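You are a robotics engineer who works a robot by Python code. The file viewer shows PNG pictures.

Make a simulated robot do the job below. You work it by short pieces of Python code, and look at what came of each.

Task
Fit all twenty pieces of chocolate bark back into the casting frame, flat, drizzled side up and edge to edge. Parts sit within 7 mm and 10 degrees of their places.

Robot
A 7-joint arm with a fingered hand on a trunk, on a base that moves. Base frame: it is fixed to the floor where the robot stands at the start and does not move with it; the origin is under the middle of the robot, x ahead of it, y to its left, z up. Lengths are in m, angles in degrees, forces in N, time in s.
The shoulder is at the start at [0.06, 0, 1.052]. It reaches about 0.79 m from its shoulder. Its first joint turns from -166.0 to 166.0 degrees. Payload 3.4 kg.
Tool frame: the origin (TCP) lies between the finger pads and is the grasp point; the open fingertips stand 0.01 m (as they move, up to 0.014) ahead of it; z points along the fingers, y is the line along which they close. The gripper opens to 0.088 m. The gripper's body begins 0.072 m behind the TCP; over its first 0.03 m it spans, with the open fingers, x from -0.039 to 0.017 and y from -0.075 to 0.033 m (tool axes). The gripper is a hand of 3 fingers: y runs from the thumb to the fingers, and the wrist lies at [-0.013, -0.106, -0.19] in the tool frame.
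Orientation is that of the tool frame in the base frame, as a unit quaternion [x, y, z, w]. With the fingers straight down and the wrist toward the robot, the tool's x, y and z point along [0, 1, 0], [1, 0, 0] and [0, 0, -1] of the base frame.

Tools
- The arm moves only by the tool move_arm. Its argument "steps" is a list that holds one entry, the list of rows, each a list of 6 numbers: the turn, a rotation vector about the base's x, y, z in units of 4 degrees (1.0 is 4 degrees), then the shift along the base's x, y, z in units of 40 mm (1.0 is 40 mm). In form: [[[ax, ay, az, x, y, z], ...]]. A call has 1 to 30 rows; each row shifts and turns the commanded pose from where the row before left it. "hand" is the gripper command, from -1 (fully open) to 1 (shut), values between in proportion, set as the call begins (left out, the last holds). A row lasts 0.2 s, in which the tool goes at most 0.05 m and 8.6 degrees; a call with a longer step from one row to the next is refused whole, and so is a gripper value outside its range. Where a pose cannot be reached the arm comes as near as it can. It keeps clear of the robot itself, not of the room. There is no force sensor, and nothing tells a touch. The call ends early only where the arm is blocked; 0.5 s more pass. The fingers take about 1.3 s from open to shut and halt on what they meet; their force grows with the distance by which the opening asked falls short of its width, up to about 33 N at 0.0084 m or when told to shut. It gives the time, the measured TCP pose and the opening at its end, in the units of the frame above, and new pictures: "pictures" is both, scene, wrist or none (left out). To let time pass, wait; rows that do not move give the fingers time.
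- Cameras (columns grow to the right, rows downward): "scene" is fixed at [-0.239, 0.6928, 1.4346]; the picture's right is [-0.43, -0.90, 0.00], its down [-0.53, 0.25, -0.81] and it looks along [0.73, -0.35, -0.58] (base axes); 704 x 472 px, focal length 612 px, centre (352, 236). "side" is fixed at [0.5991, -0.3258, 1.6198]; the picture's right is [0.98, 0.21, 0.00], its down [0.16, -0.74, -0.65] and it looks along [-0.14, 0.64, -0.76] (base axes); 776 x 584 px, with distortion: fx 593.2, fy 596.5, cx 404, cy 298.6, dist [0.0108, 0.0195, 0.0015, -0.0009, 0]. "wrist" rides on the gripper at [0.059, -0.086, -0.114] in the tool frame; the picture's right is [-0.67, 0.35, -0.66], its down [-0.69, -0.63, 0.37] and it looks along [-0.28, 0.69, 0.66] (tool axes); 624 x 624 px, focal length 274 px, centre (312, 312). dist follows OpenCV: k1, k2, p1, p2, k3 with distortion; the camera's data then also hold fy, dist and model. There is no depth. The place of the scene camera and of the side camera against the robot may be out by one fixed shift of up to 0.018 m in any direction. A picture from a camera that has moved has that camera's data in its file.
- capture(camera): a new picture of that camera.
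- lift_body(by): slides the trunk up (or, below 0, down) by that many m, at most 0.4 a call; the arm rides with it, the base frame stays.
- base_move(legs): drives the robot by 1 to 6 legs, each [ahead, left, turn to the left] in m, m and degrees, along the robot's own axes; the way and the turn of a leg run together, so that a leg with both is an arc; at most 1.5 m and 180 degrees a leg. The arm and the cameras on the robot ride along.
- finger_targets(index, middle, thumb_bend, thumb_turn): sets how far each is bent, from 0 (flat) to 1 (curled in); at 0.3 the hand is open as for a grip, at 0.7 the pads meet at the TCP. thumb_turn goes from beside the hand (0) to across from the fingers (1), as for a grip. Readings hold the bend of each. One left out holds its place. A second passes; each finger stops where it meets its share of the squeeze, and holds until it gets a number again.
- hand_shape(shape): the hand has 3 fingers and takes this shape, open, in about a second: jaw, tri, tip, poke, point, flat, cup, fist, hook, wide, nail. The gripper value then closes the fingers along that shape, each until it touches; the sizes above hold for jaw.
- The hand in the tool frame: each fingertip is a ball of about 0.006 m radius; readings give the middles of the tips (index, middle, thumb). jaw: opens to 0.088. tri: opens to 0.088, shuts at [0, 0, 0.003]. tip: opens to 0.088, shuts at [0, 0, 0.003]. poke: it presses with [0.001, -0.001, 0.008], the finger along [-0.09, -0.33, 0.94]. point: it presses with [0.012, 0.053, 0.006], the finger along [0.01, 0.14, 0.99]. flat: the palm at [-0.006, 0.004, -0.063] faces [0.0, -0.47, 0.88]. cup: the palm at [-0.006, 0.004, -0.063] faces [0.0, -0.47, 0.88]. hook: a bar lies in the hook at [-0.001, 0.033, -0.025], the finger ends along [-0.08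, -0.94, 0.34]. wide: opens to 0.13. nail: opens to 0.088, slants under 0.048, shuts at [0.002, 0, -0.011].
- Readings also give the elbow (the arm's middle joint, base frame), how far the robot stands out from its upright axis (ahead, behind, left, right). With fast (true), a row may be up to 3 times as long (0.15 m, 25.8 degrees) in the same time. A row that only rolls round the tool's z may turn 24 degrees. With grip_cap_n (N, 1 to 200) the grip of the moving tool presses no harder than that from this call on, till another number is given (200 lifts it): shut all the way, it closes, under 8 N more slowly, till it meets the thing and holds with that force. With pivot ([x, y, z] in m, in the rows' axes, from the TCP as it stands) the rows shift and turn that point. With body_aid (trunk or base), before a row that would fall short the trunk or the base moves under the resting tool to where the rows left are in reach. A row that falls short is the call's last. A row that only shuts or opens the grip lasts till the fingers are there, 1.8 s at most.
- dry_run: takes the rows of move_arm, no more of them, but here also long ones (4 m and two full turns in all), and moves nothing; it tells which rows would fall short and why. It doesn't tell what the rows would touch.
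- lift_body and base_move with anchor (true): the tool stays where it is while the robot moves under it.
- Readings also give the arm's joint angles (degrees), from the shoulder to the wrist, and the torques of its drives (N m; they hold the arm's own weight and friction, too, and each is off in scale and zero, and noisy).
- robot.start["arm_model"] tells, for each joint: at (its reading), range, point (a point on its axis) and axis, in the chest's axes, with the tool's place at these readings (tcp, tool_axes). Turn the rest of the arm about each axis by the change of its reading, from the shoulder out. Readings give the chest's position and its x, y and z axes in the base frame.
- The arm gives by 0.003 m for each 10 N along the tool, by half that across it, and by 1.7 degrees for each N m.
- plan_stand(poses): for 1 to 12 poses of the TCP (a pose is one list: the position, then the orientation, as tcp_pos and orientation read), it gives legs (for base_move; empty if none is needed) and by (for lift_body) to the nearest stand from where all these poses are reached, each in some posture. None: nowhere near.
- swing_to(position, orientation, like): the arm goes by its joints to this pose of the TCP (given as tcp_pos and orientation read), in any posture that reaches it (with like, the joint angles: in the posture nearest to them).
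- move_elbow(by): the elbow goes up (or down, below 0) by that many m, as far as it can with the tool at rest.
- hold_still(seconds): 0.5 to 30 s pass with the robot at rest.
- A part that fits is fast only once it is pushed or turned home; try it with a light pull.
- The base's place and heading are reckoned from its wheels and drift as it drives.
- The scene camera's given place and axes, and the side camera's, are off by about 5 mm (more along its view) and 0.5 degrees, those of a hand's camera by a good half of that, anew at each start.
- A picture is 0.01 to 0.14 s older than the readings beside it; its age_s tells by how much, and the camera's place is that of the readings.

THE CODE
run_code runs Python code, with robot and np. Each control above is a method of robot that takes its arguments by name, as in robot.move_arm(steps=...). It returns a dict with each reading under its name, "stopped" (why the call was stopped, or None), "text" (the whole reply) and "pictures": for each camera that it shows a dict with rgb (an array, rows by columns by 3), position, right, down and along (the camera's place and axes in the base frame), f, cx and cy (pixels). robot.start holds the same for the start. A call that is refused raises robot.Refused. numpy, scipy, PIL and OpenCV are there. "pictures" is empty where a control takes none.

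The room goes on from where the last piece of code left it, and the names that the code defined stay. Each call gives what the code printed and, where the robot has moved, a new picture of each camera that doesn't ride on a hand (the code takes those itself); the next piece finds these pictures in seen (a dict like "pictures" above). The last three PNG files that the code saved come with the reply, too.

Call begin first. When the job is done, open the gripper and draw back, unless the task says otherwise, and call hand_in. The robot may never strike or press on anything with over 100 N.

Request:
begin()

```text
The code runs in /workdir/runs/start0.
time_s: 0.0
tcp_pos: [0.057, 0.418, 1.0238]
orientation: [0.707, 0.707, 0.0, 0.0]
opening: 0.0876
shape: jaw
bend: [0.3, 0.3, 0.3, 0.97]
fingertips: [[0.0056, 0.0492, 0.0017], [-0.0093, 0.0499, 0.0034], [0.0006, -0.0501, 0.0011]]
joint angles: [-88.8, 19.2, 19.4, 91.8, -41.4, 85.2, 117.2]
joint torques: [-0.13, -9.22, -0.56, -4.17, -0.3, 0.02, 0.03]
elbow: [0.0511, 0.117, 1.2861]
trunk travel left (down, up): [-0.525, 0.065]
robot x, y, heading: [-0.0012, 0.0008, 0.1]
stands out: [0.245, 0.245, 0.495, 0.236]
chest position: [-0.0017, 0.0017, 1.0523]
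chest axes: [[1.0, 0.0, 0.001], [0.0, 1.0, -0.0012], [-0.001, 0.0012, 1.0]]
at 0 s; pictures: scene, side
```

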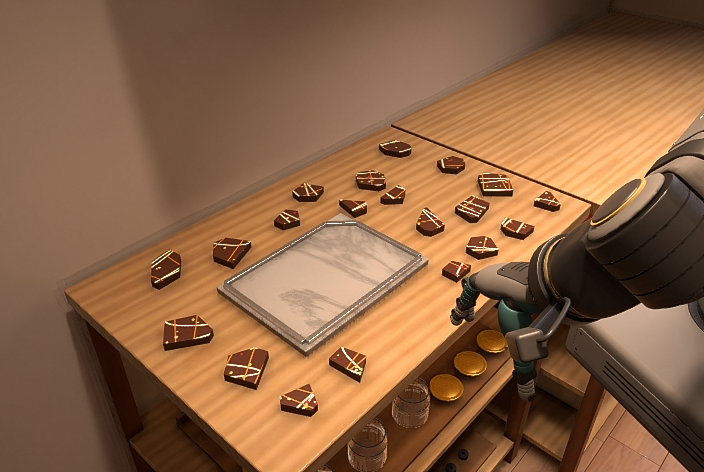

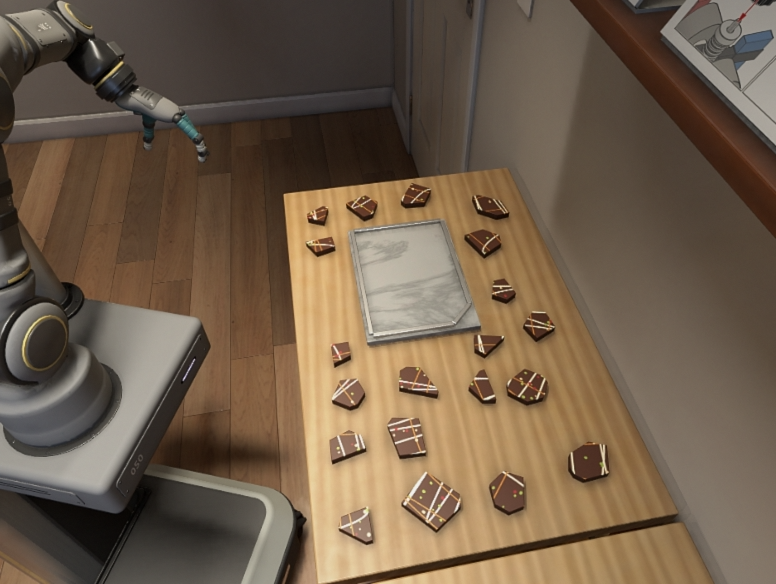

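```python
import numpy as np, cv2, time
from PIL import Image
s=robot.start
for k,v in s.items():
    if k not in('pictures',): print(k, v)
for k,p in s['pictures'].items():
    print(k,{a:(b if a!='rgb' else b.shape) for a,b in p.items()})
im=s['pictures']['side']['rgb']
Image.fromarray(im[150:584,260:700]).resize((1320,1302),Image.LANCZOS).save('side0.png')
im=s['pictures']['scene']['rgb']
Image.fromarray(im[110:472,50:620]).resize((1425,905),Image.LANCZOS).save('scene0.png')
import os; print(os.getcwd())
print([a for a in dir(robot) if not a.startswith('_')])
```

```text
stopped None
text time_s: 0.0
tcp_pos: [0.057, 0.418, 1.0238]
orientation: [0.707, 0.707, 0.0, 0.0]
opening: 0.0876
shape: jaw
bend: [0.3, 0.3, 0.3, 0.97]
fingertips: [[0.0056, 0.0492, 0.0017], [-0.0093, 0.0499, 0.0034], [0.0006, -0.0501, 0.0011]]
joint angles: [-88.8, 19.2, 19.4, 91.8, -41.4, 85.2, 117.2]
joint torques: [-0.13, -9.22, -0.56, -4.17, -0.3, 0.02, 0.03]
elbow: [0.0511, 0.117, 1.2861]
trunk travel left (down, up): [-0.525, 0.065]
robot x, y, heading: [-0.0012, 0.0008, 0.1]
stands out: [0.245, 0.245, 0.495, 0.236]
chest position: [-0.0017, 0.0017, 1.0523]
chest axes: [[1.0, 0.0, 0.001], [0.0, 1.0, -0.0012], [-0.001, 0.0012, 1.0]]
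time_s 0.0
tcp_pos [0.057, 0.418, 1.0238]
orientation [0.707, 0.707, 0.0, 0.0]
opening 0.0876
shape jaw
bend [0.3, 0.3, 0.3, 0.97]
fingertips [[0.0056, 0.0492, 0.0017], [-0.0093, 0.0499, 0.0034], [0.0006, -0.0501, 0.0011]]
joint angles [-88.8, 19.2, 19.4, 91.8, -41.4, 85.2, 117.2]
joint torques [-0.13, -9.22, -0.56, -4.17, -0.3, 0.02, 0.03]
elbow [0.0511, 0.117, 1.2861]
trunk travel left (down, up) [-0.525, 0.065]
robot x, y, heading [-0.0012, 0.0008, 0.1]
stands out [0.245, 0.245, 0.495, 0.236]
chest position [-0.0017, 0.0017, 1.0523]
chest axes [[1.0, 0.0, 0.001], [0.0, 1.0, -0.0012], [-0.001, 0.0012, 1.0]]
arm_model {'at': [-88.8, 19.23, 19.43, 91.8, -41.38, 85.19, 117.24], 'range': [[-164.0, 164.0], [-84.0, 118.0], [-147.0, 147.0], [2.0, 147.0], [-164.0, 164.0], [-115.0, 115.0], [-172.0, 172.0]], 'point': [[0.0609, -0.0011, -0.1532], [0.0611, -0.0013, 0.0003], [0.0617, 0.0243, 0.0741], [0.0524, 0.1149, 0.2357], [0.021, 0.2152, 0.234], [-0.0454, 0.4025, 0.1625], [-0.0033, 0.4027, 0.1065]], 'axis': [[-0.001, 0.0012, -1.0], [-0.9998, 0.0209, 0.0011], [0.0079, 0.3281, 0.9446], [-0.9493, -0.2945, 0.1102], [-0.3144, 0.8868, -0.3387], [-0.7109, -0.4564, -0.5351], [0.6005, 0.0021, -0.7996]], 'slides': [False, False, False, False, False, False, False], 'tcp': [0.0602, 0.4157, -0.0275], 'tool_axes': [[-0.0001, 1.0, 0.0026], [1.0, 0.0001, -0.0016], [-0.0016, 0.0026, -1.0]]}
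scene {'position': array([-0.239 ,  0.6928,  1.4346]), 'right': array([-0.4266, -0.9044,  0.    ]), 'down': array([-0.527 ,  0.2486, -0.8127]), 'along': array([ 0.735 , -0.3467, -0.5826]), 'f': 611.5, 'cx': 352.0, 'cy': 236.0, 'age_s': 0.024, 'rgb': (472, 704, 3)}
wrist {'position': array([-0.027 ,  0.4778,  1.1362]), 'right': array([ 0.3473, -0.6703,  0.6559]), 'down': array([-0.6308, -0.6845, -0.3655]), 'along': array([ 0.6939, -0.2867, -0.6605]), 'f': 274.2, 'cx': 312.0, 'cy': 312.0, 'age_s': 0.026, 'rgb': (624, 624, 3)}
side {'position': array([ 0.5991, -0.3258,  1.6198]), 'right': array([0.9773, 0.2117, 0.    ]), 'down': array([ 0.1601, -0.7392, -0.6541]), 'along': array([-0.1385,  0.6393, -0.7564]), 'f': 593.2, 'cx': 404.0, 'cy': 298.6, 'fy': 596.5, 'dist': array([ 0.0108,  0.0195,  0.0015, -0.0009,  0.    ]), 'model': 'radial', 'age_s': 0.017, 'rgb': (584, 776, 3)}
/workdir/runs/start0
['Refused', 'start']
at 0 s; pictures: side0.png, scene0.png
```

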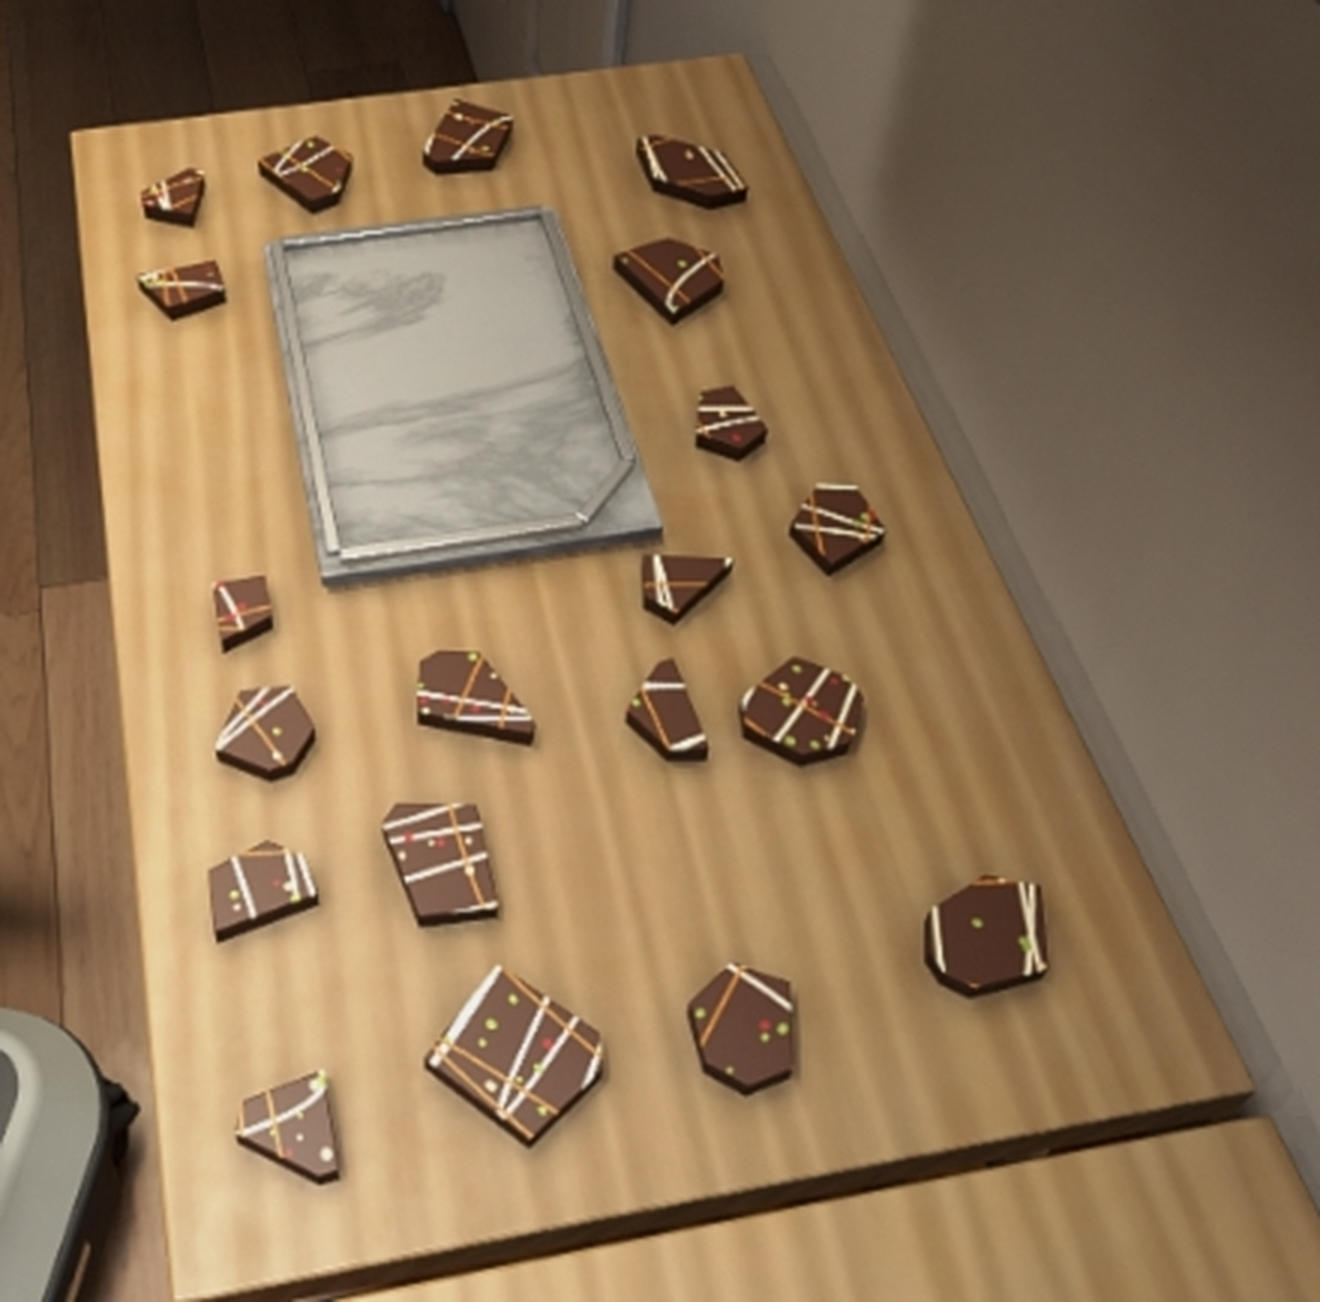

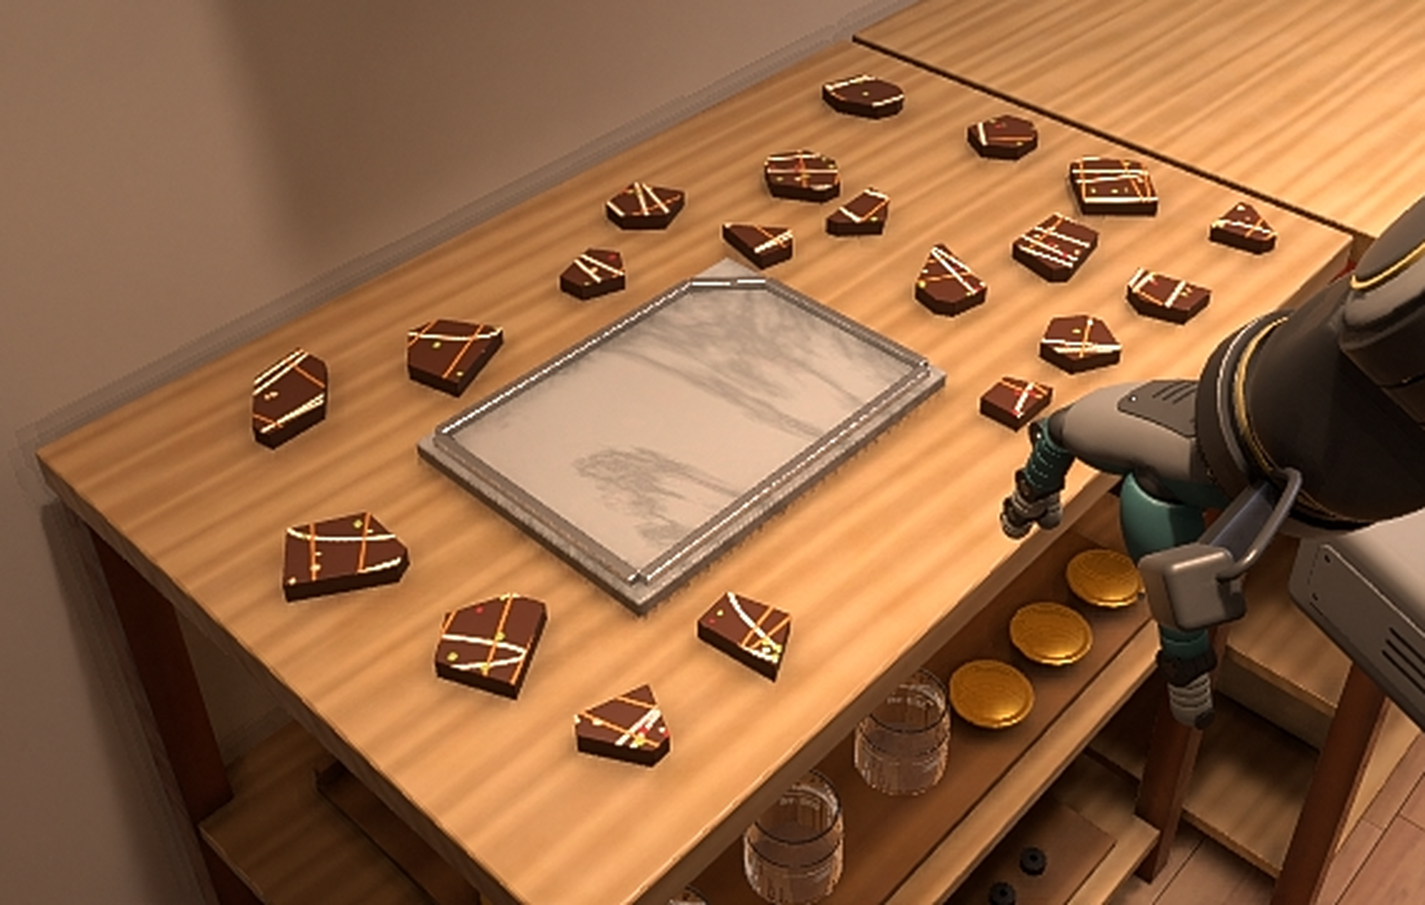

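```python
open('lib.py','w').write('''
import numpy as np, cv2, time, pickle
from PIL import Image
from scipy.spatial.transform import Rotation as Rot
def camR(p): return np.array([p['right'],p['down'],p['along']],float)
def camK(p): return np.array([[p['f'],0,p['cx']],[0,p.get('fy',p['f']),p['cy']],[0,0,1.]])
def proj(p,X):
    X=np.asarray(X,float); sh=X.shape[:-1]
    Y=(X.reshape(-1,3)-p['position'])@camR(p).T
    x=Y[:,0]/Y[:,2]; y=Y[:,1]/Y[:,2]
    if 'dist' in p and p['dist'] is not None:
        k1,k2,p1,p2,k3=p['dist']; r2=x*x+y*y; q=1+k1*r2+k2*r2*r2+k3*r2**3
        x,y=x*q+2*p1*x*y+p2*(r2+2*x*x), y*q+p1*(r2+2*y*y)+2*p2*x*y
    return np.stack([p['f']*x+p['cx'],p.get('fy',p['f'])*y+p['cy']],-1).reshape(sh+(2,))
def ray(p,uv):
    uv=np.asarray(uv,float); sh=uv.shape[:-1]; uv=uv.reshape(-1,2)
    if 'dist' in p and p['dist'] is not None:
        n=cv2.undistortPoints(uv.reshape(-1,1,2),camK(p),np.array(p['dist'],float)).reshape(-1,2)
    else: n=(uv-[p['cx'],p['cy']])/[p['f'],p.get('fy',p['f'])]
    d=np.c_[n,np.ones(len(n))]@np.linalg.inv(camR(p)).T
    return (d/np.linalg.norm(d,axis=1,keepdims=True)).reshape(sh+(3,))
def onz(p,uv,z):
    d=ray(p,uv); t=(z-p['position'][2])/d[...,2]
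    return p['position']+d*t[...,None]
def tri(obs):
    A=np.zeros((3,3));b=np.zeros(3)
    for p,uv in obs:
        d=ray(p,uv); M=np.eye(3)-np.outer(d,d); A+=M; b+=M@p['position']
    X=np.linalg.solve(A,b)
    return X,[float(np.linalg.norm(proj(p,X)-uv)) for p,uv in obs]
def ortho(p,z,x0,x1,y0,y1,res,interp=cv2.INTER_CUBIC,img=None):
    # picture: up = +x, left = +y
    H=int(round((x1-x0)/res));W=int(round((y1-y0)/res))
    xs=x1-(np.arange(H)+.5)*res; ys=y1-(np.arange(W)+.5)*res
    X,Y=np.meshgrid(xs,ys,indexing='ij')
    P=np.stack([X,Y,np.full_like(X,z)],-1)
    uv=proj(p,P).astype(np.float32)
    behind=((P-p['position'])@np.asarray(p['along']))<0.01
    uv[behind]=-100
    return cv2.remap(p['rgb'] if img is None else img,uv[...,0],uv[...,1],interp)
def save(im,name,scale=1):
    im=np.asarray(im)
    if im.dtype!=np.uint8: im=np.clip(im,0,255).astype(np.uint8)
    I=Image.fromarray(im)
    if scale!=1: I=I.resize((int(I.width*scale),int(I.height*scale)),Image.LANCZOS)
    I.save(name)
''')
exec(open('lib.py').read())
np.set_printoptions(precision=4,suppress=True,linewidth=160)
P0=s['pictures']; sc=P0['scene']; sd=P0['side']
def S(u,v): return np.array([260+u/3-.33,150+v/3-.33])
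def C(u,v): return np.array([50+u/2.5-.3,110+v/2.5-.3])
pairs={'tableFarLeft':(S(743,54),C(37,452)),'tableFarRight':(S(1253,1090),C(853,40)),'slab near-left':(S(265,243),C(640,603)),'slab far-left':(S(553,207),C(417,444)),'slab far right':(S(662,529),C(727,260)),'slab near right':(S(322,579),C(946,376)),
'ch1':(S(632,458),C(692,282)),'ch2':(S(585,520),C(767,280))}
for k,(a,b) in pairs.items(): print(k,tri([(sd,a),(sc,b)]))
save(P0['wrist']['rgb'],'w0.png',1.5)
```

```text
tableFarLeft (array([0.5969, 0.7852, 0.8133]), [2.2474899827672736, 3.228594262384357])
tableFarRight (array([0.8964, 0.0575, 0.8176]), [0.2286566669858944, 0.1334722124035187])
slab near-left (array([0.3109, 0.4988, 0.8248]), [2.08732752976869, 3.0358722539342])
slab far-left (array([0.4897, 0.5734, 0.826 ]), [2.2713705898612497, 2.976920861389037])
slab far right (array([0.5963, 0.3179, 0.8247]), [2.428276172368272, 2.2991758549042247])
slab near right (array([0.4156, 0.2436, 0.8225]), [2.2264338802250934, 2.2953268568499454])
ch1 (array([0.5714, 0.3573, 0.8336]), [1.3824703413248227, 1.3834787868301632])
ch2 (array([0.5523, 0.308 , 0.8323]), [1.8605909902242865, 1.8072859231360958])
at 0 s; pictures: w0.png
```

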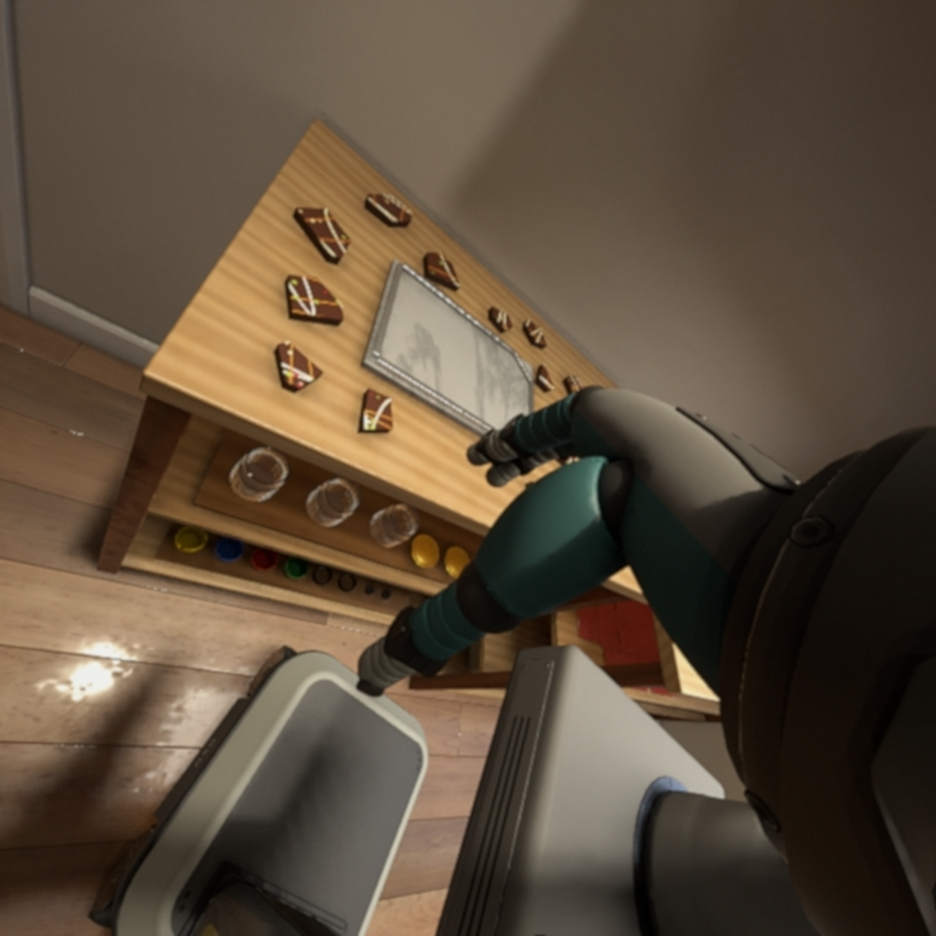

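```python
a=ortho(sd,0.826,0.15,0.95,-0.15,0.85,0.0007); save(a,'o_side.png')
b=ortho(sc,0.826,0.15,0.95,-0.15,0.85,0.0007); save(b,'o_scene.png')
print(a.shape)
```

```text
(1143, 1429, 3)
at 0 s; pictures: o_side.png, o_scene.png
```

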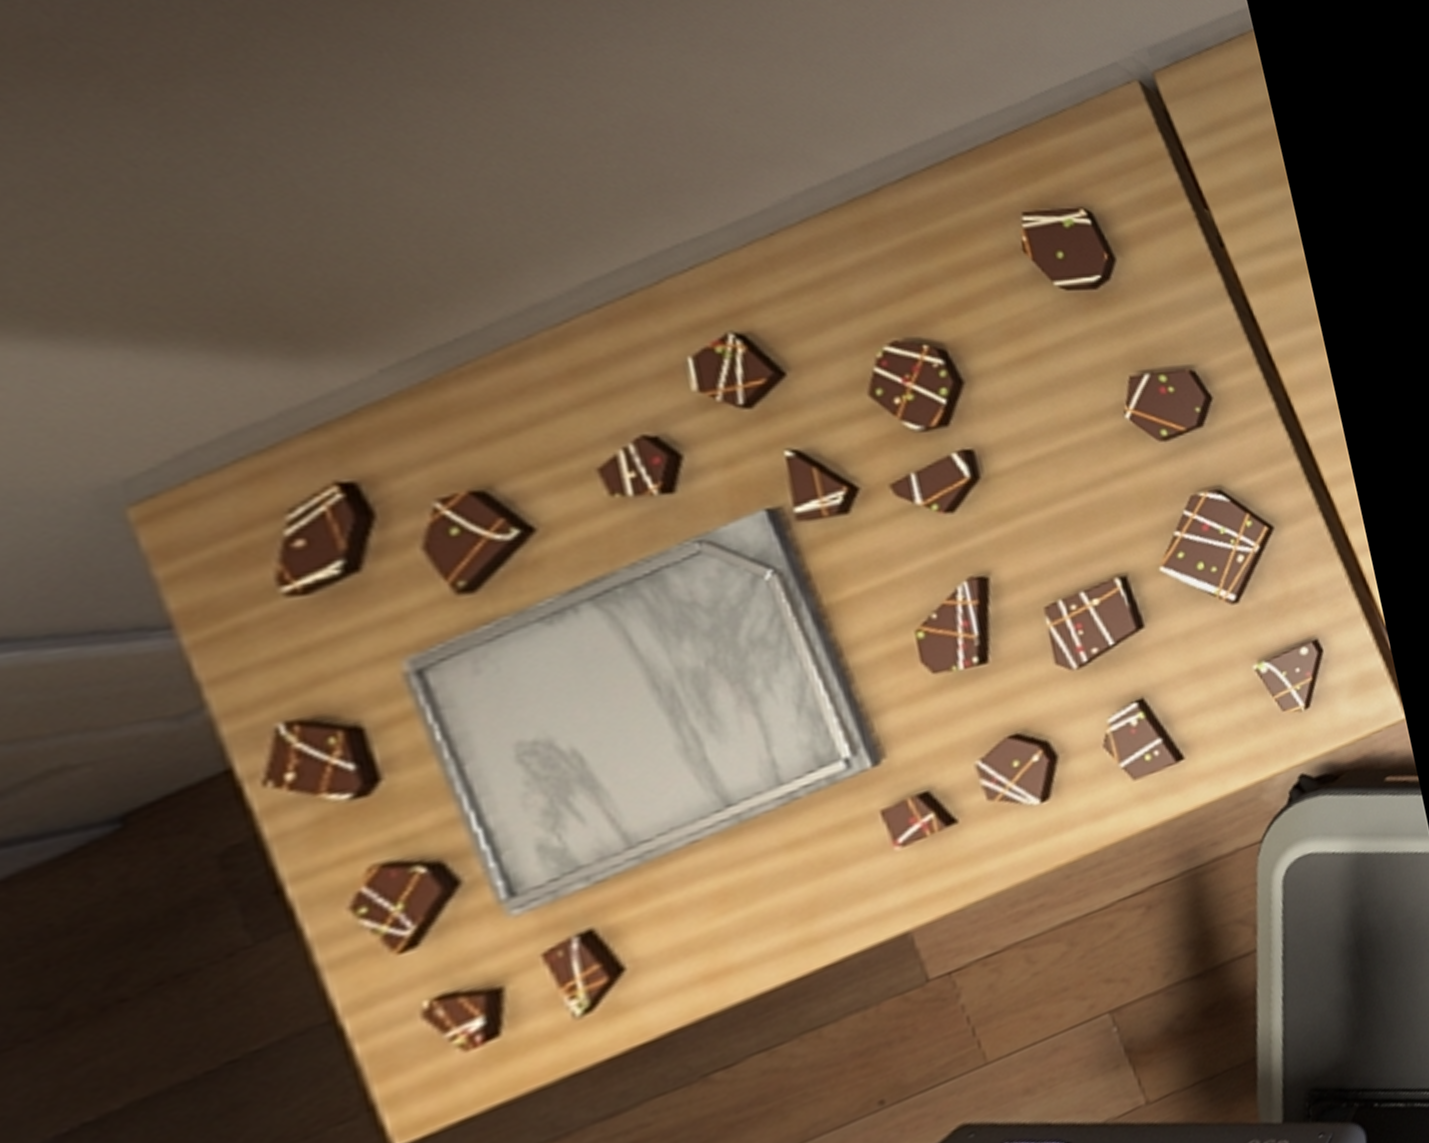

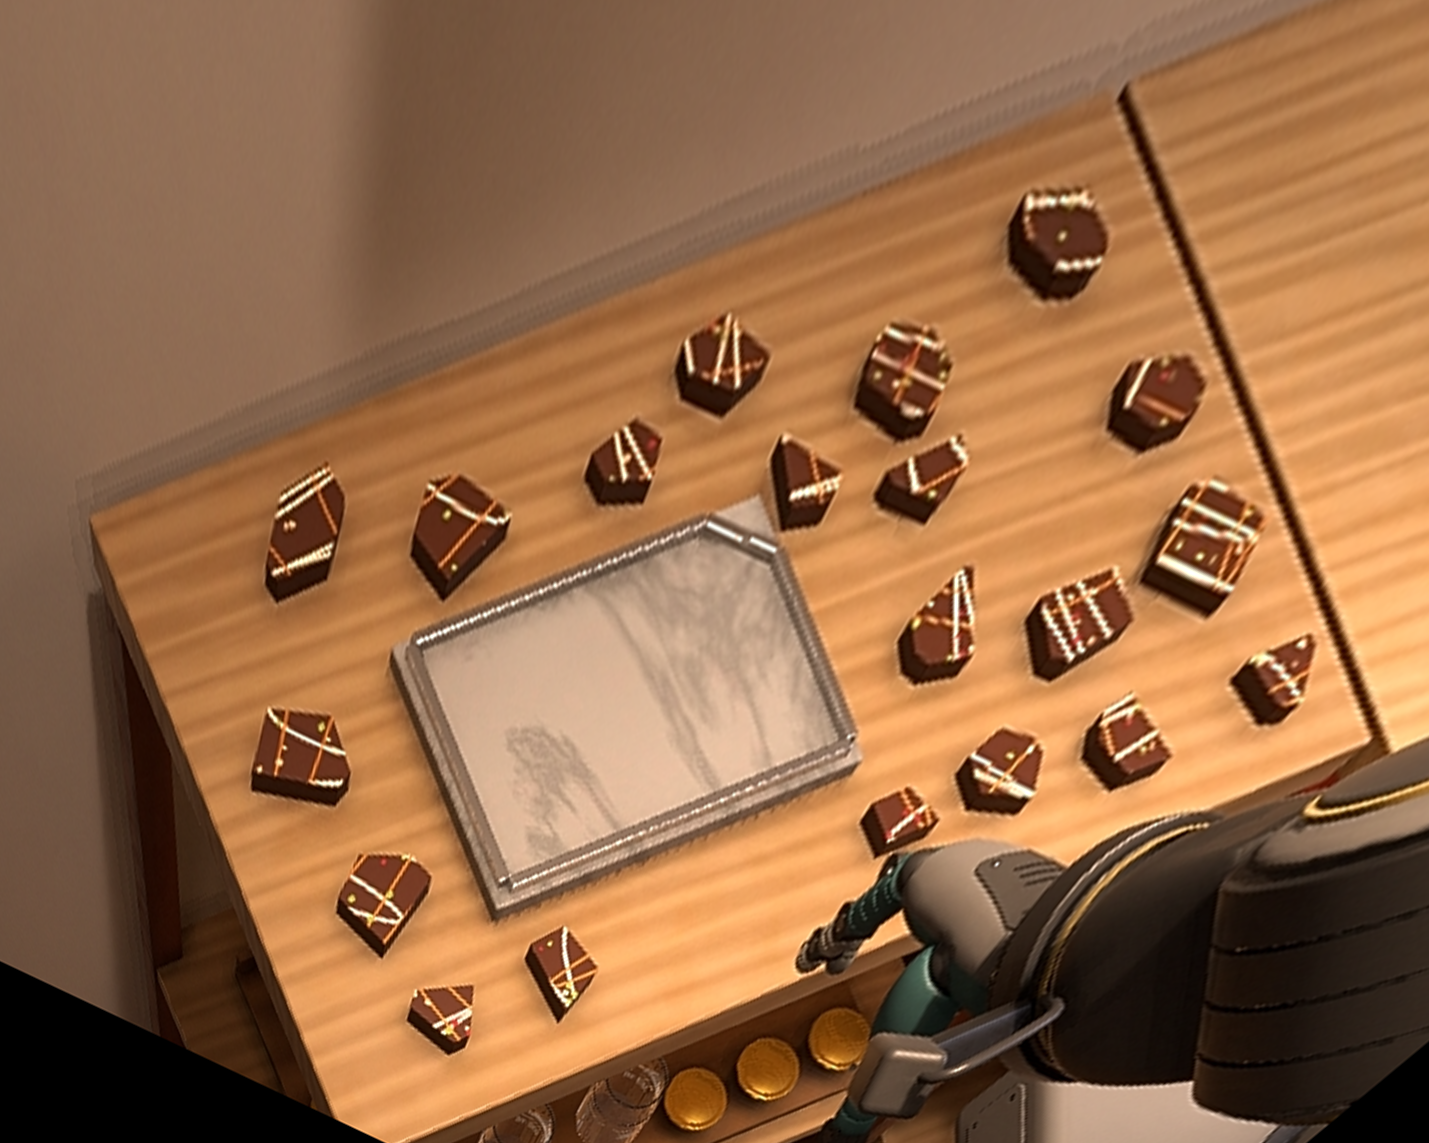

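```python
open('kin.py','w').write('''
AM=robot.start['arm_model']
_at=np.array(AM['at']);_pt=np.array(AM['point']);_ax=np.array(AM['axis']);_ax/=np.linalg.norm(_ax,axis=1,keepdims=True)
_rng=np.array(AM['range']);_tcp=np.array(AM['tcp']);_R0=Rot.from_matrix(np.array(AM['tool_axes']).T).as_matrix()
def _rod(a,t):
    K=np.array([[0,-a[2],a[1]],[a[2],0,-a[0]],[-a[1],a[0],0]]); return np.eye(3)+np.sin(t)*K+(1-np.cos(t))*K@K
def fk(q,full=False):
    R=np.eye(3);t=np.zeros(3);P=[];A=[]
    for i in range(7):
        P.append(R@_pt[i]+t);A.append(R@_ax[i])
        Ri=_rod(_ax[i],np.radians(q[i]-_at[i])); t=R@(_pt[i]-Ri@_pt[i])+t; R=R@Ri
    if full: return R@_tcp+t,R@_R0,np.array(P),np.array(A)
    return R@_tcp+t,R@_R0
def ik(p,Rt,q0,it=60,margin=3,qpref=None):
    q=np.array(q0,float)
    for k in range(it):
        x,R,P,A=fk(q,True)
        e=np.r_[p-x,0.2*Rot.from_matrix(Rt@R.T).as_rotvec()]
        if np.linalg.norm(e)<2e-4: return q,True
        J=np.vstack([np.cross(A,x-P).T,0.2*A.T])
        w=np.ones(7)
        for _ in range(3):
            Jw=J*w
            dq=np.degrees(w*(Jw.T@np.linalg.solve(Jw@Jw.T+1e-4*np.eye(6),e)))
            bad=((q<=_rng[:,0]+margin+1e-6)&(dq<0))|((q>=_rng[:,1]-margin-1e-6)&(dq>0))
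            if not bad.any(): break
            w[bad]=0
        m=np.abs(dq).max()
        if m>20: dq*=20/m
        q=np.clip(q+dq,_rng[:,0]+margin,_rng[:,1]-margin)
    return q,False
def Rdown(yaw):
    # tool straight down; yaw = heading (deg) of tool y (thumb -> fingers)
    c,s_=np.cos(np.radians(yaw)),np.sin(np.radians(yaw))
    return np.array([[-s_,c,0],[c,s_,0],[0,0,-1.]])
''')
exec(open('kin.py').read())
x,R,P,A=fk(np.zeros(7),True); print(x);print(R);print(P);print(A)
print(fk(_at))
# yaw range reachable by continuation as function of distance, chest frame
for dz in (-0.225,-0.29):
  for d in (0.25,0.3,0.35,0.4,0.45,0.5,0.55,0.6,0.65,0.7):
    p=np.array([0.06+d,0,dz])
    q0,ok=ik(p,Rdown(0),[0,20,0,90,0,30,0],200)
    out=[]
    for sg in(1,-1):
        q=q0.copy();y=0
        while ok and abs(y)<270:
            q2,o=ik(p,Rdown(y+sg*5),q)
            if not o:break
            q=q2;y+=sg*5
        out.append((y,q.round()))
    print(dz,d,ok,q0.round(),out)
```

```text
[0.0915 0.0103 0.7867]
[[ 0.     -0.7981  0.6026]
 [ 1.     -0.0007 -0.001 ]
 [ 0.0012  0.6026  0.7981]]
[[ 0.0609 -0.0011 -0.1532]
 [ 0.061  -0.0013  0.0003]
 [ 0.0611 -0.0014  0.0784]
 [ 0.0955 -0.0017  0.2607]
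 [ 0.0614 -0.0017  0.3601]
 [ 0.0616 -0.002   0.5713]
 [ 0.0617 -0.0022  0.6414]]
[[-0.001   0.0012 -1.    ]
 [-0.      1.      0.0013]
 [ 0.0009 -0.0013  1.    ]
 [-0.0001  1.      0.0012]
 [ 0.001  -0.0013  1.    ]
 [ 0.      1.      0.0013]
 [ 0.001  -0.0013  1.    ]]
(array([ 0.0602,  0.4157, -0.0275]), array([[-0.0001,  1.    , -0.0016],
       [ 1.    ,  0.0001,  0.0026],
       [ 0.0026, -0.0016, -1.    ]]))
-0.225 0.25 False [ -6.  12. -12. 144.  70.   7. -75.] [(0, array([ -6.,  12., -12., 144.,  70.,   7., -75.])), (0, array([ -6.,  12., -12., 144.,  70.,   7., -75.]))]
-0.225 0.3 False [ 61.  24.  57. 144.  60. -15. -75.] [(0, array([ 61.,  24.,  57., 144.,  60., -15., -75.])), (0, array([ 61.,  24.,  57., 144.,  60., -15., -75.]))]
-0.225 0.35 False [ 12.  15.   9. 144.   0. -16.  -4.] [(0, array([ 12.,  15.,   9., 144.,   0., -16.,  -4.])), (0, array([ 12.,  15.,   9., 144.,   0., -16.,  -4.]))]
-0.225 0.4 True [  8.  22.   6. 133.   1. -11.  -4.] [(210, array([  32.,   80.,   73.,   77.,  -69.,  112., -168.])), (-200, array([-34.,  81., -72.,  71.,  66., 112., 165.]))]
-0.225 0.45 True [  5.  28.   3. 121.   1.  -6.  -4.] [(190, array([  18.,   80.,   59.,   46.,  -53.,  112., -168.])), (-185, array([-20.,  81., -57.,  43.,  51., 112., 168.]))]
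-0.225 0.5 True [  4.  35.   2. 108.   1.  -0.  -4.] [(120, array([  23.,   86.,   63.,   29.,  -32.,   98., -117.])), (-135, array([-21.,  88., -66.,  25.,  40., 107., 131.]))]
-0.225 0.55 True [ 3. 43.  1. 93.  1.  7. -3.] [(90, array([ 22.,  86.,  55.,  25., -19.,  82., -97.])), (-105, array([-18.,  89., -59.,  16.,  25.,  95., 110.]))]
-0.225 0.6 True [ 2. 53.  1. 76.  1. 15. -2.] [(60, array([ 22.,  80.,  43.,  34.,  -8.,  60., -74.])), (-75, array([-23.,  83., -49.,  30.,  12.,  71.,  85.]))]
-0.225 0.65 True [ 1. 66.  1. 52.  1. 26. -2.] [(35, array([ 11.,  84.,  26.,  19.,   1.,  52., -50.])), (-45, array([-15.,  80., -33.,  29.,   1.,  52.,  60.]))]
-0.225 0.7 False [ 1. 80. -0. 25.  1. 37. -2.] [(0, array([ 1., 80., -0., 25.,  1., 37., -2.])), (0, array([ 1., 80., -0., 25.,  1., 37., -2.]))]
-0.29 0.25 False [ 77.  67.  59. 144.  45. -43. -94.] [(0, array([ 77.,  67.,  59., 144.,  45., -43., -94.])), (0, array([ 77.,  67.,  59., 144.,  45., -43., -94.]))]
-0.29 0.3 False [ 46.  40.  38. 144.  21. -32. -44.] [(0, array([ 46.,  40.,  38., 144.,  21., -32., -44.])), (0, array([ 46.,  40.,  38., 144.,  21., -32., -44.]))]
-0.29 0.35 True [  8.  32.   5. 140.  -0. -29.  -4.] [(270, array([ -66.,   62.,  -53.,  115., -161.,  -38.,  -81.])), (-270, array([ 62.,  64.,  53., 109., 161., -41.,  82.]))]
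-0.29 0.4 True [  6.  36.   4. 129.   0. -22.  -4.] [(210, array([  31.,   89.,   70.,   74.,  -76.,  108., -169.])), (-270, array([ 55.,  69.,  52.,  95., 161., -46.,  84.]))]
-0.29 0.45 True [  5.  41.   3. 117.   0. -15.  -3.] [(190, array([  17.,   92.,   66.,   39.,  -66.,  110., -169.])), (-185, array([-19.,  94., -69.,  36.,  68., 111., 169.]))]
-0.29 0.5 True [  4.  46.   2. 104.   1.  -8.  -4.] [(115, array([  23.,   95.,   69.,   27.,  -39.,   91., -116.])), (-130, array([-21.,  96., -71.,  23.,  46., 101., 130.]))]
-0.29 0.55 True [ 3. 53.  2. 90.  1. -0. -3.] [(85, array([ 24.,  93.,  61.,  28., -27.,  74., -95.])), (-100, array([-22.,  95., -65.,  21.,  32.,  86., 108.]))]
-0.29 0.6 True [ 2. 62.  1. 72.  1.  9. -2.] [(60, array([ 19.,  93.,  49.,  21., -14.,  60., -77.])), (-70, array([-24.,  90., -54.,  32.,  19.,  62.,  83.]))]
-0.29 0.65 True [ 2. 75.  1. 46.  1. 21. -2.] [(25, array([ 12.,  85.,  24.,  30.,  -1.,  36., -41.])), (-40, array([-14.,  88., -33.,  26.,   3.,  45.,  57.]))]
-0.29 0.7 False [ 0. 86. -3. 25.  5. 31. -3.] [(0, array([ 0., 86., -3., 25.,  5., 31., -3.])), (0, array([ 0., 86., -3., 25.,  5., 31., -3.]))]
at 0 s; pictures: none, as the robot has not moved
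```

```python
px=[(463,1018),(402,905),(318,758),(322,538),(582,970),(475,540),(638,468),(733,370),(818,488),(915,820),(1015,770),(955,630),(935,483),(913,385),(1140,740),(1092,622),(1066,248),(1215,545),(1166,402),(1290,675)]
PC0=np.array([[0.95-v*0.0007,0.85-u*0.0007] for u,v in px])
th=np.radians(22.4); U=np.array([np.cos(th),np.sin(th)]);V=np.array([-np.sin(th),np.cos(th)])
for i,p in enumerate(PC0): print(i+1,p,round(p@U,3),round(p@V,3), 'dist',[round(float(np.hypot(p@U-0.12,p@V-vv)),2) for vv in (0.05,0.1,0.15,0.2)])
for p in [(0.3109,0.4988),(0.4897,0.5734),(0.5963,0.3179),(0.4156,0.2436),(0.5969,0.7852),(0.8964,0.0575)]: print(np.array(p)@U,np.array(p)@V)
for u,v in [(390,1143),(1405,720)]:
    p=onz(sd,proj(sd,[0.95-v*0.0007,0.85-u*0.0007,0.826]),0.815)[:2]; print('edge',p@U,p@V)
```

```text
1 [0.2374 0.5259] 0.42 0.396 dist [0.46, 0.42, 0.39, 0.36]
2 [0.3165 0.5686] 0.509 0.405 dist [0.53, 0.49, 0.47, 0.44]
3 [0.4194 0.6274] 0.627 0.42 dist [0.63, 0.6, 0.57, 0.55]
4 [0.5734 0.6246] 0.768 0.359 dist [0.72, 0.7, 0.68, 0.67]
5 [0.271  0.4426] 0.419 0.306 dist [0.39, 0.36, 0.34, 0.32]
6 [0.572  0.5175] 0.726 0.26 dist [0.64, 0.63, 0.62, 0.61]
7 [0.6224 0.4034] 0.729 0.136 dist [0.62, 0.61, 0.61, 0.61]
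8 [0.691  0.3369] 0.767 0.048 dist [0.65, 0.65, 0.66, 0.66]
9 [0.6084 0.2774] 0.668 0.025 dist [0.55, 0.55, 0.56, 0.58]
10 [0.376  0.2095] 0.427 0.05 dist [0.31, 0.31, 0.32, 0.34]
11 [0.411  0.1395] 0.433 -0.028 dist [0.32, 0.34, 0.36, 0.39]
12 [0.509  0.1815] 0.54 -0.026 dist [0.43, 0.44, 0.46, 0.48]
13 [0.6119 0.1955] 0.64 -0.052 dist [0.53, 0.54, 0.56, 0.58]
14 [0.6805 0.2109] 0.71 -0.064 dist [0.6, 0.61, 0.63, 0.65]
15 [0.432 0.052] 0.419 -0.117 dist [0.34, 0.37, 0.4, 0.44]
16 [0.5146 0.0856] 0.508 -0.117 dist [0.42, 0.44, 0.47, 0.5]
17 [0.7764 0.1038] 0.757 -0.2 dist [0.68, 0.7, 0.73, 0.75]
18 [ 0.5685 -0.0005] 0.525 -0.217 dist [0.49, 0.51, 0.55, 0.58]
19 [0.6686 0.0338] 0.631 -0.224 dist [0.58, 0.6, 0.63, 0.66]
20 [ 0.4775 -0.053 ] 0.421 -0.231 dist [0.41, 0.45, 0.49, 0.53]
0.47751926557358493 0.3426887815585216
0.671255946459197 0.34352453237457115
0.6724490724847745 0.06668091866768591
0.47707007524820416 0.06684656537678559
0.851077986973425 0.4984926379489097
0.8506746111702181 -0.2884300884276777
edge 0.35747936148800086 0.490279169165364
edge 0.3605286168423794 -0.29011210792133035
at 0 s; pictures: none, as the robot has not moved
```

```python
r=robot.base_move(legs=[[0,0,22.4],[0.065,0.13,0]])
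print(r['text'])
```

```text
time_s: 2.8
tcp_pos: [-0.0964, 0.5502, 1.0232]
orientation: [0.555, 0.832, 0.001, 0.002]
opening: 0.0877
shape: jaw
bend: [0.3, 0.3, 0.3, 0.97]
fingertips: [[0.0056, 0.0492, 0.0017], [-0.0093, 0.0499, 0.0034], [0.0006, -0.0501, 0.0011]]
joint angles: [-88.8, 19.3, 19.4, 91.7, -41.4, 85.3, 117.2]
joint torques: [-0.19, -9.32, -0.62, -4.34, -0.32, -0.01, 0.04]
elbow: [0.011, 0.2685, 1.2887]
trunk travel left (down, up): [-0.525, 0.065]
robot x, y, heading: [0.0086, 0.1416, 22.7]
stands out: [0.271, 0.263, 0.496, 0.279]
chest position: [0.0093, 0.1421, 1.0516]
chest axes: [[0.9224, 0.3862, 0.001], [-0.3862, 0.9224, -0.0014], [-0.0014, 0.001, 1.0]]
at 3 s; pictures: scene, side
```

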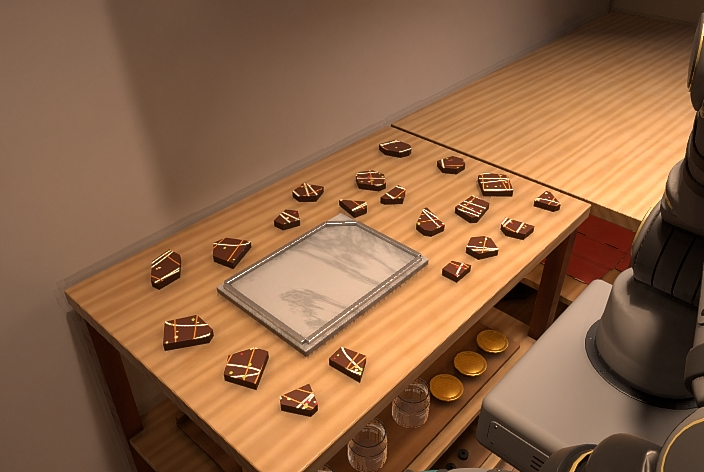

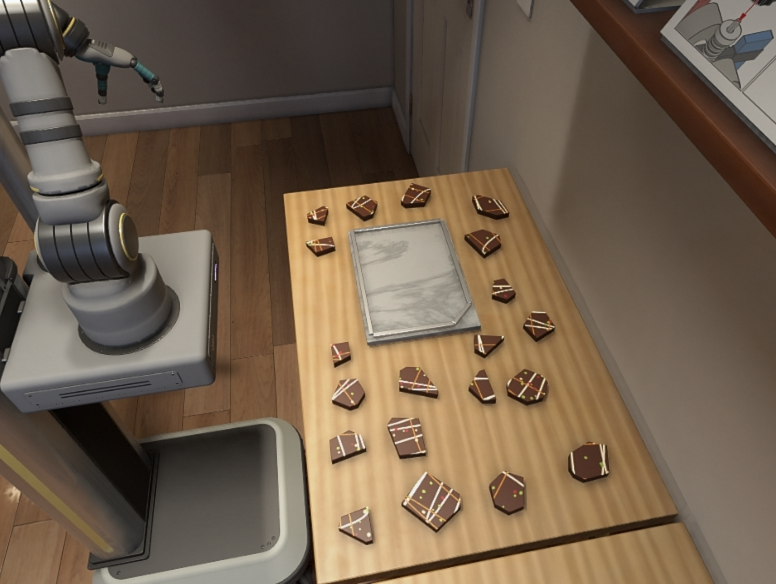

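```python
open('mot.py','w').write('''
TH=22.4
U=np.array([np.cos(np.radians(TH)),np.sin(np.radians(TH))]);V=np.array([-U[1],U[0]])
def W(u,v,z): return np.r_[U*u+V*v,z]
def UV(p): p=np.asarray(p); return np.stack([p[...,:2]@U,p[...,:2]@V],-1)
ST={}
LOG=[]
def upd(r):
    if 'tcp_pos' in r:
        ST['r']=r; ST['p']=np.array(r['tcp_pos']); ST['R']=Rot.from_quat(r['orientation']).as_matrix(); ST['q']=np.array(r['joint angles'])
        LOG.append({k:v for k,v in r.items() if k not in('pictures','text')})
    if r.get('stopped'): print('STOPPED:',r['stopped'])
    return r
def chest():
    r=ST['r']; return np.array(r['chest position']),np.array(r['chest axes']).T
def ikw(p,R,q0=None,**k):
    c,A=chest(); return ik(A.T@(p-c),A.T@R,ST['q'] if q0 is None else q0,**k)
def fkw(q):
    c,A=chest(); x,R=fk(q); return c+A@x,A@R
def quat(R): return [float(x) for x in Rot.from_matrix(R).as_quat()]
def swing(p,R,like=None):
    kw={} if like is None else {'like':[float(x) for x in like]}
    r=upd(robot.swing_to(position=[float(x) for x in p],orientation=quat(R),**kw))
    ST['cp']=np.array(p,float);ST['cR']=R.copy(); return r
def mkrows(p0,R0,p1,R1,step=0.04,astep=7.0,rv=None,n=None):
    if rv is None: rv=Rot.from_matrix(R1@R0.T).as_rotvec(degrees=True)
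    d=np.asarray(p1)-p0
    if n is None: n=int(max(1,np.ceil(np.linalg.norm(d)/step-1e-9),np.ceil(np.linalg.norm(rv)/astep-1e-9)))
    return [[float(x) for x in np.r_[rv/n/4,d/n/0.04]]]*n
def perr():
    return (ST['p']-ST['cp'])*1000, Rot.from_matrix(ST['R']@ST['cR'].T).as_rotvec(degrees=True)
''')
exec(open('mot.py').read())
upd(r)
p=W(0.55,0.2,1.02);R=Rdown(TH)
q,ok=ikw(p,R,[0,20,0,100,0,10,0],it=200);print(q,ok)
r=swing(p,R,q); print(r['text']); print(perr())
c=robot.capture(camera='wrist'); print(c.keys()); print({k:v for k,v in c['pictures']['wrist'].items() if k!='rgb'}); print(c['text'])
save(c['pictures']['wrist']['rgb'],'w.png',1.5)
```

```text
[-21.616   -0.7662 -11.1499 116.2699 -13.8536  28.649   20.7862] True
time_s: 5.2
tcp_pos: [0.431, 0.3946, 1.0199]
orientation: [0.555, 0.832, 0.002, -0.002]
opening: 0.0877
shape: jaw
bend: [0.3, 0.3, 0.3, 0.97]
fingertips: [[0.0056, 0.0492, 0.0017], [-0.0093, 0.0499, 0.0034], [0.0006, -0.0501, 0.0011]]
joint angles: [-23.8, -1.0, -13.6, 116.5, -13.2, 28.5, 20.1]
joint torques: [-0.32, -6.44, -0.8, -4.94, 0.0, -0.51, 0.04]
elbow: [0.0926, 0.1793, 1.3125]
trunk travel left (down, up): [-0.525, 0.065]
robot x, y, heading: [0.0085, 0.1414, 22.7]
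stands out: [0.549, 0.263, 0.276, 0.279]
chest position: [0.0112, 0.142, 1.0508]
chest axes: [[0.9224, 0.3862, 0.0004], [-0.3862, 0.9224, -0.0006], [-0.0006, 0.0004, 1.0]]
(array([-1.2862,  0.1021, -0.1   ]), array([0.3179, 0.0629, 0.1881]))
dict_keys(['stopped', 'text', 'taken', 'pictures'])
{'position': array([0.3309, 0.4161, 1.1349]), 'right': array([ 0.5777, -0.4893,  0.6533]), 'down': array([-0.3205, -0.8721, -0.3697]), 'along': array([ 0.7507,  0.0041, -0.6607]), 'f': 274.2, 'cx': 312.0, 'cy': 312.0, 'age_s': 0.044}
taken
at 5 s; pictures: scene, side, w.png
```

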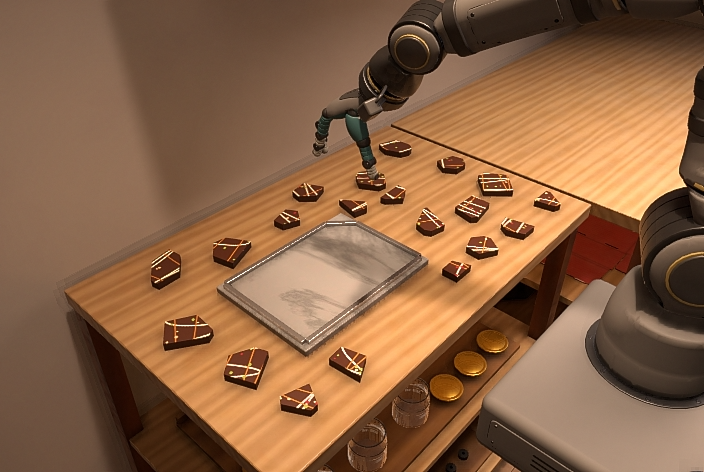

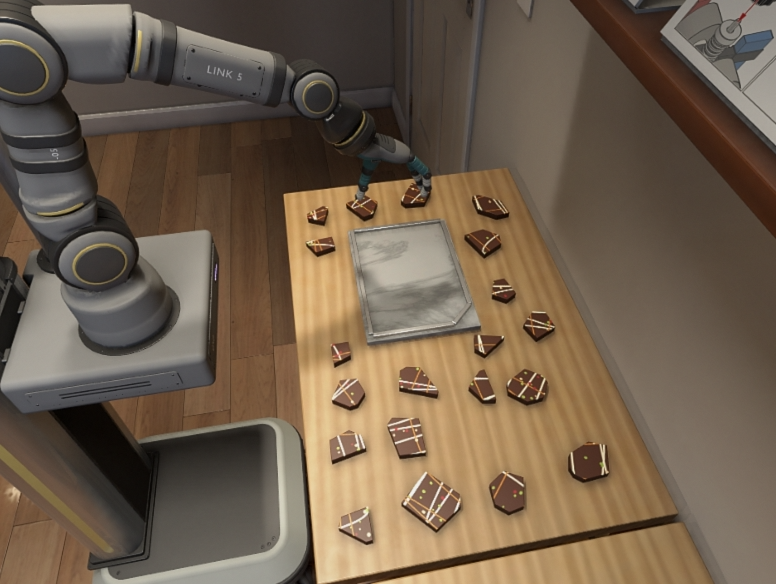

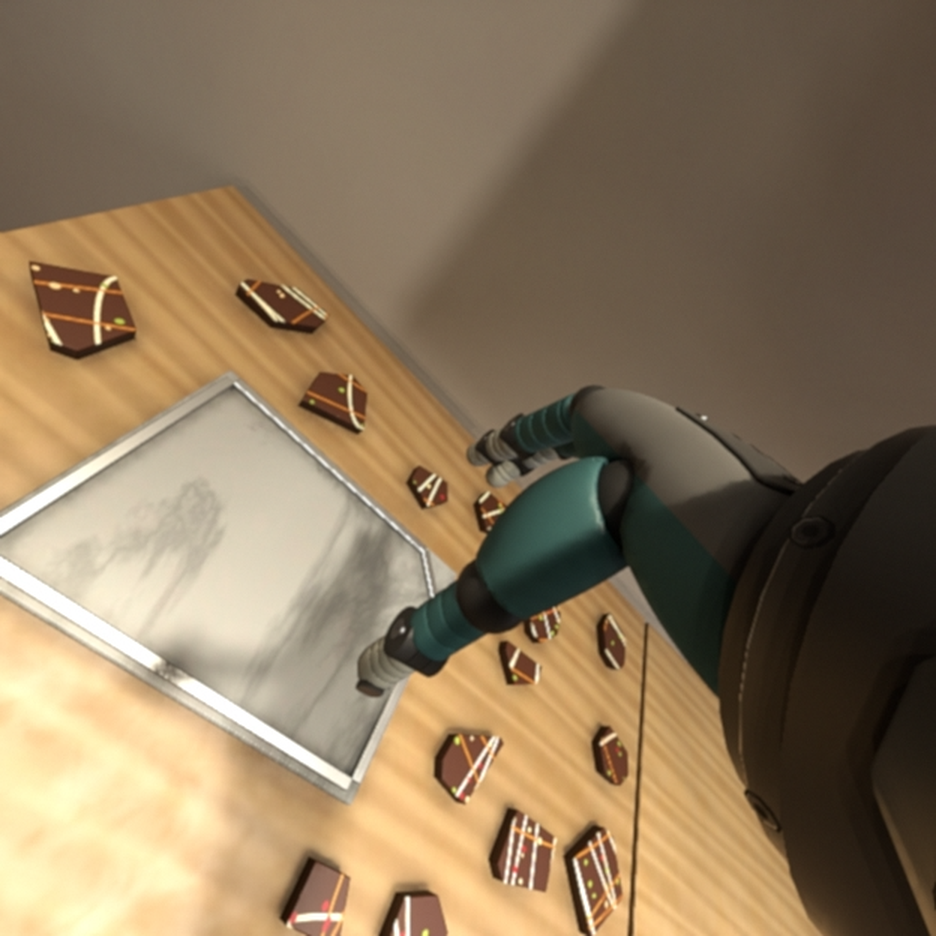

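```python
open('mot.py','a').write('''
SHOTS=[]
def run_rows(rows,**kw):
    r=None
    for i in range(0,len(rows),30):
        r=upd(robot.move_arm(steps=[rows[i:i+30]],**kw))
        if r.get('stopped'): break
    return r
def go(p=None,R=None,step=0.04,astep=7.0,rv=None,n=None,**kw):
    p=ST['cp'].copy() if p is None else np.array(p,float); R=ST['cR'] if R is None else R
    rows=mkrows(ST['cp'],ST['cR'],p,R,step,astep,rv,n)
    r=run_rows(rows,**kw); ST['cp']=p;ST['cR']=R.copy()
    e,a=perr()
    if np.linalg.norm(e)>4 or np.linalg.norm(a)>1.5: print('pose err',e,a)
    return r
def shot(tag=''):
    c=robot.capture(camera='wrist')['pictures']['wrist']
    c=dict(c); c.update(tag=tag,cp=ST['cp'].copy(),cR=ST['cR'].copy(),mp=ST['p'].copy(),mR=ST['R'].copy(),q=ST['q'].copy(),tips=np.array(ST['r']['fingertips']),opening=ST['r']['opening'],chest=chest(),idx=len(SHOTS),shape=ST['r']['shape'])
    SHOTS.append(c); return c
''')
_st=dict(ST); exec(open('mot.py').read()); ST.update(_st)
shot('high')
for u,v,z in [(0.55,0.1,0.96),(0.55,0.25,0.96),(0.65,0.15,0.96)]:
    r=go(W(u,v,z)); print(perr(),ST['q'],r['chest position']); c=shot('high')
    r=upd(robot.hold_still(seconds=0.5)); print('  after hold',perr()); c2=shot('high2'); print(c['position']-c2['position'], np.abs(c['rgb'].astype(int)-c2['rgb']).mean())
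save(np.hstack([SHOTS[1]['rgb'],SHOTS[3]['rgb']]),'w.png',1.3)
save(SHOTS[5]['rgb'],'w2.png',1.5)
```

```text
(array([-0.7933, -1.5433, -0.3   ]), array([0.3179, 0.0629, 0.1881])) [-11.5   4.5 -19.8 122.9  21.6  17.2 -26.1] [0.0112, 0.1419, 1.0508]
  after hold (array([-0.6933, -1.5433, -0.4   ]), array([0.3179, 0.0629, 0.1881]))
[ 0.     -0.0002  0.0001] 15.016160044104756
(array([ 0.9673, -0.9252, -0.2   ]), array([0.    , 0.    , 0.1881])) [-39.1   8.1 -21.8 118.6 -24.2  20.3  39. ] [0.0112, 0.1421, 1.0508]
  after hold (array([ 1.1673, -0.9252, -0.2   ]), array([-0.0637, -0.0952,  0.1881]))
[-0.0001  0.      0.    ] 1.1617177227153188
(array([-0.9944, -0.6776,  1.    ]), array([-0.0315,  0.159 ,  0.1881])) [-7.4 23.2 -7.8 97.2  5.7 23.  -3. ] [0.0114, 0.142, 1.0508]
  after hold (array([-0.8944, -0.5776,  1.    ]), array([0.    , 0.    , 0.1881]))
[ 0.0001 -0.0001  0.0001] 7.356230652805172
at 11 s; pictures: scene, side, w.png, w2.png
```

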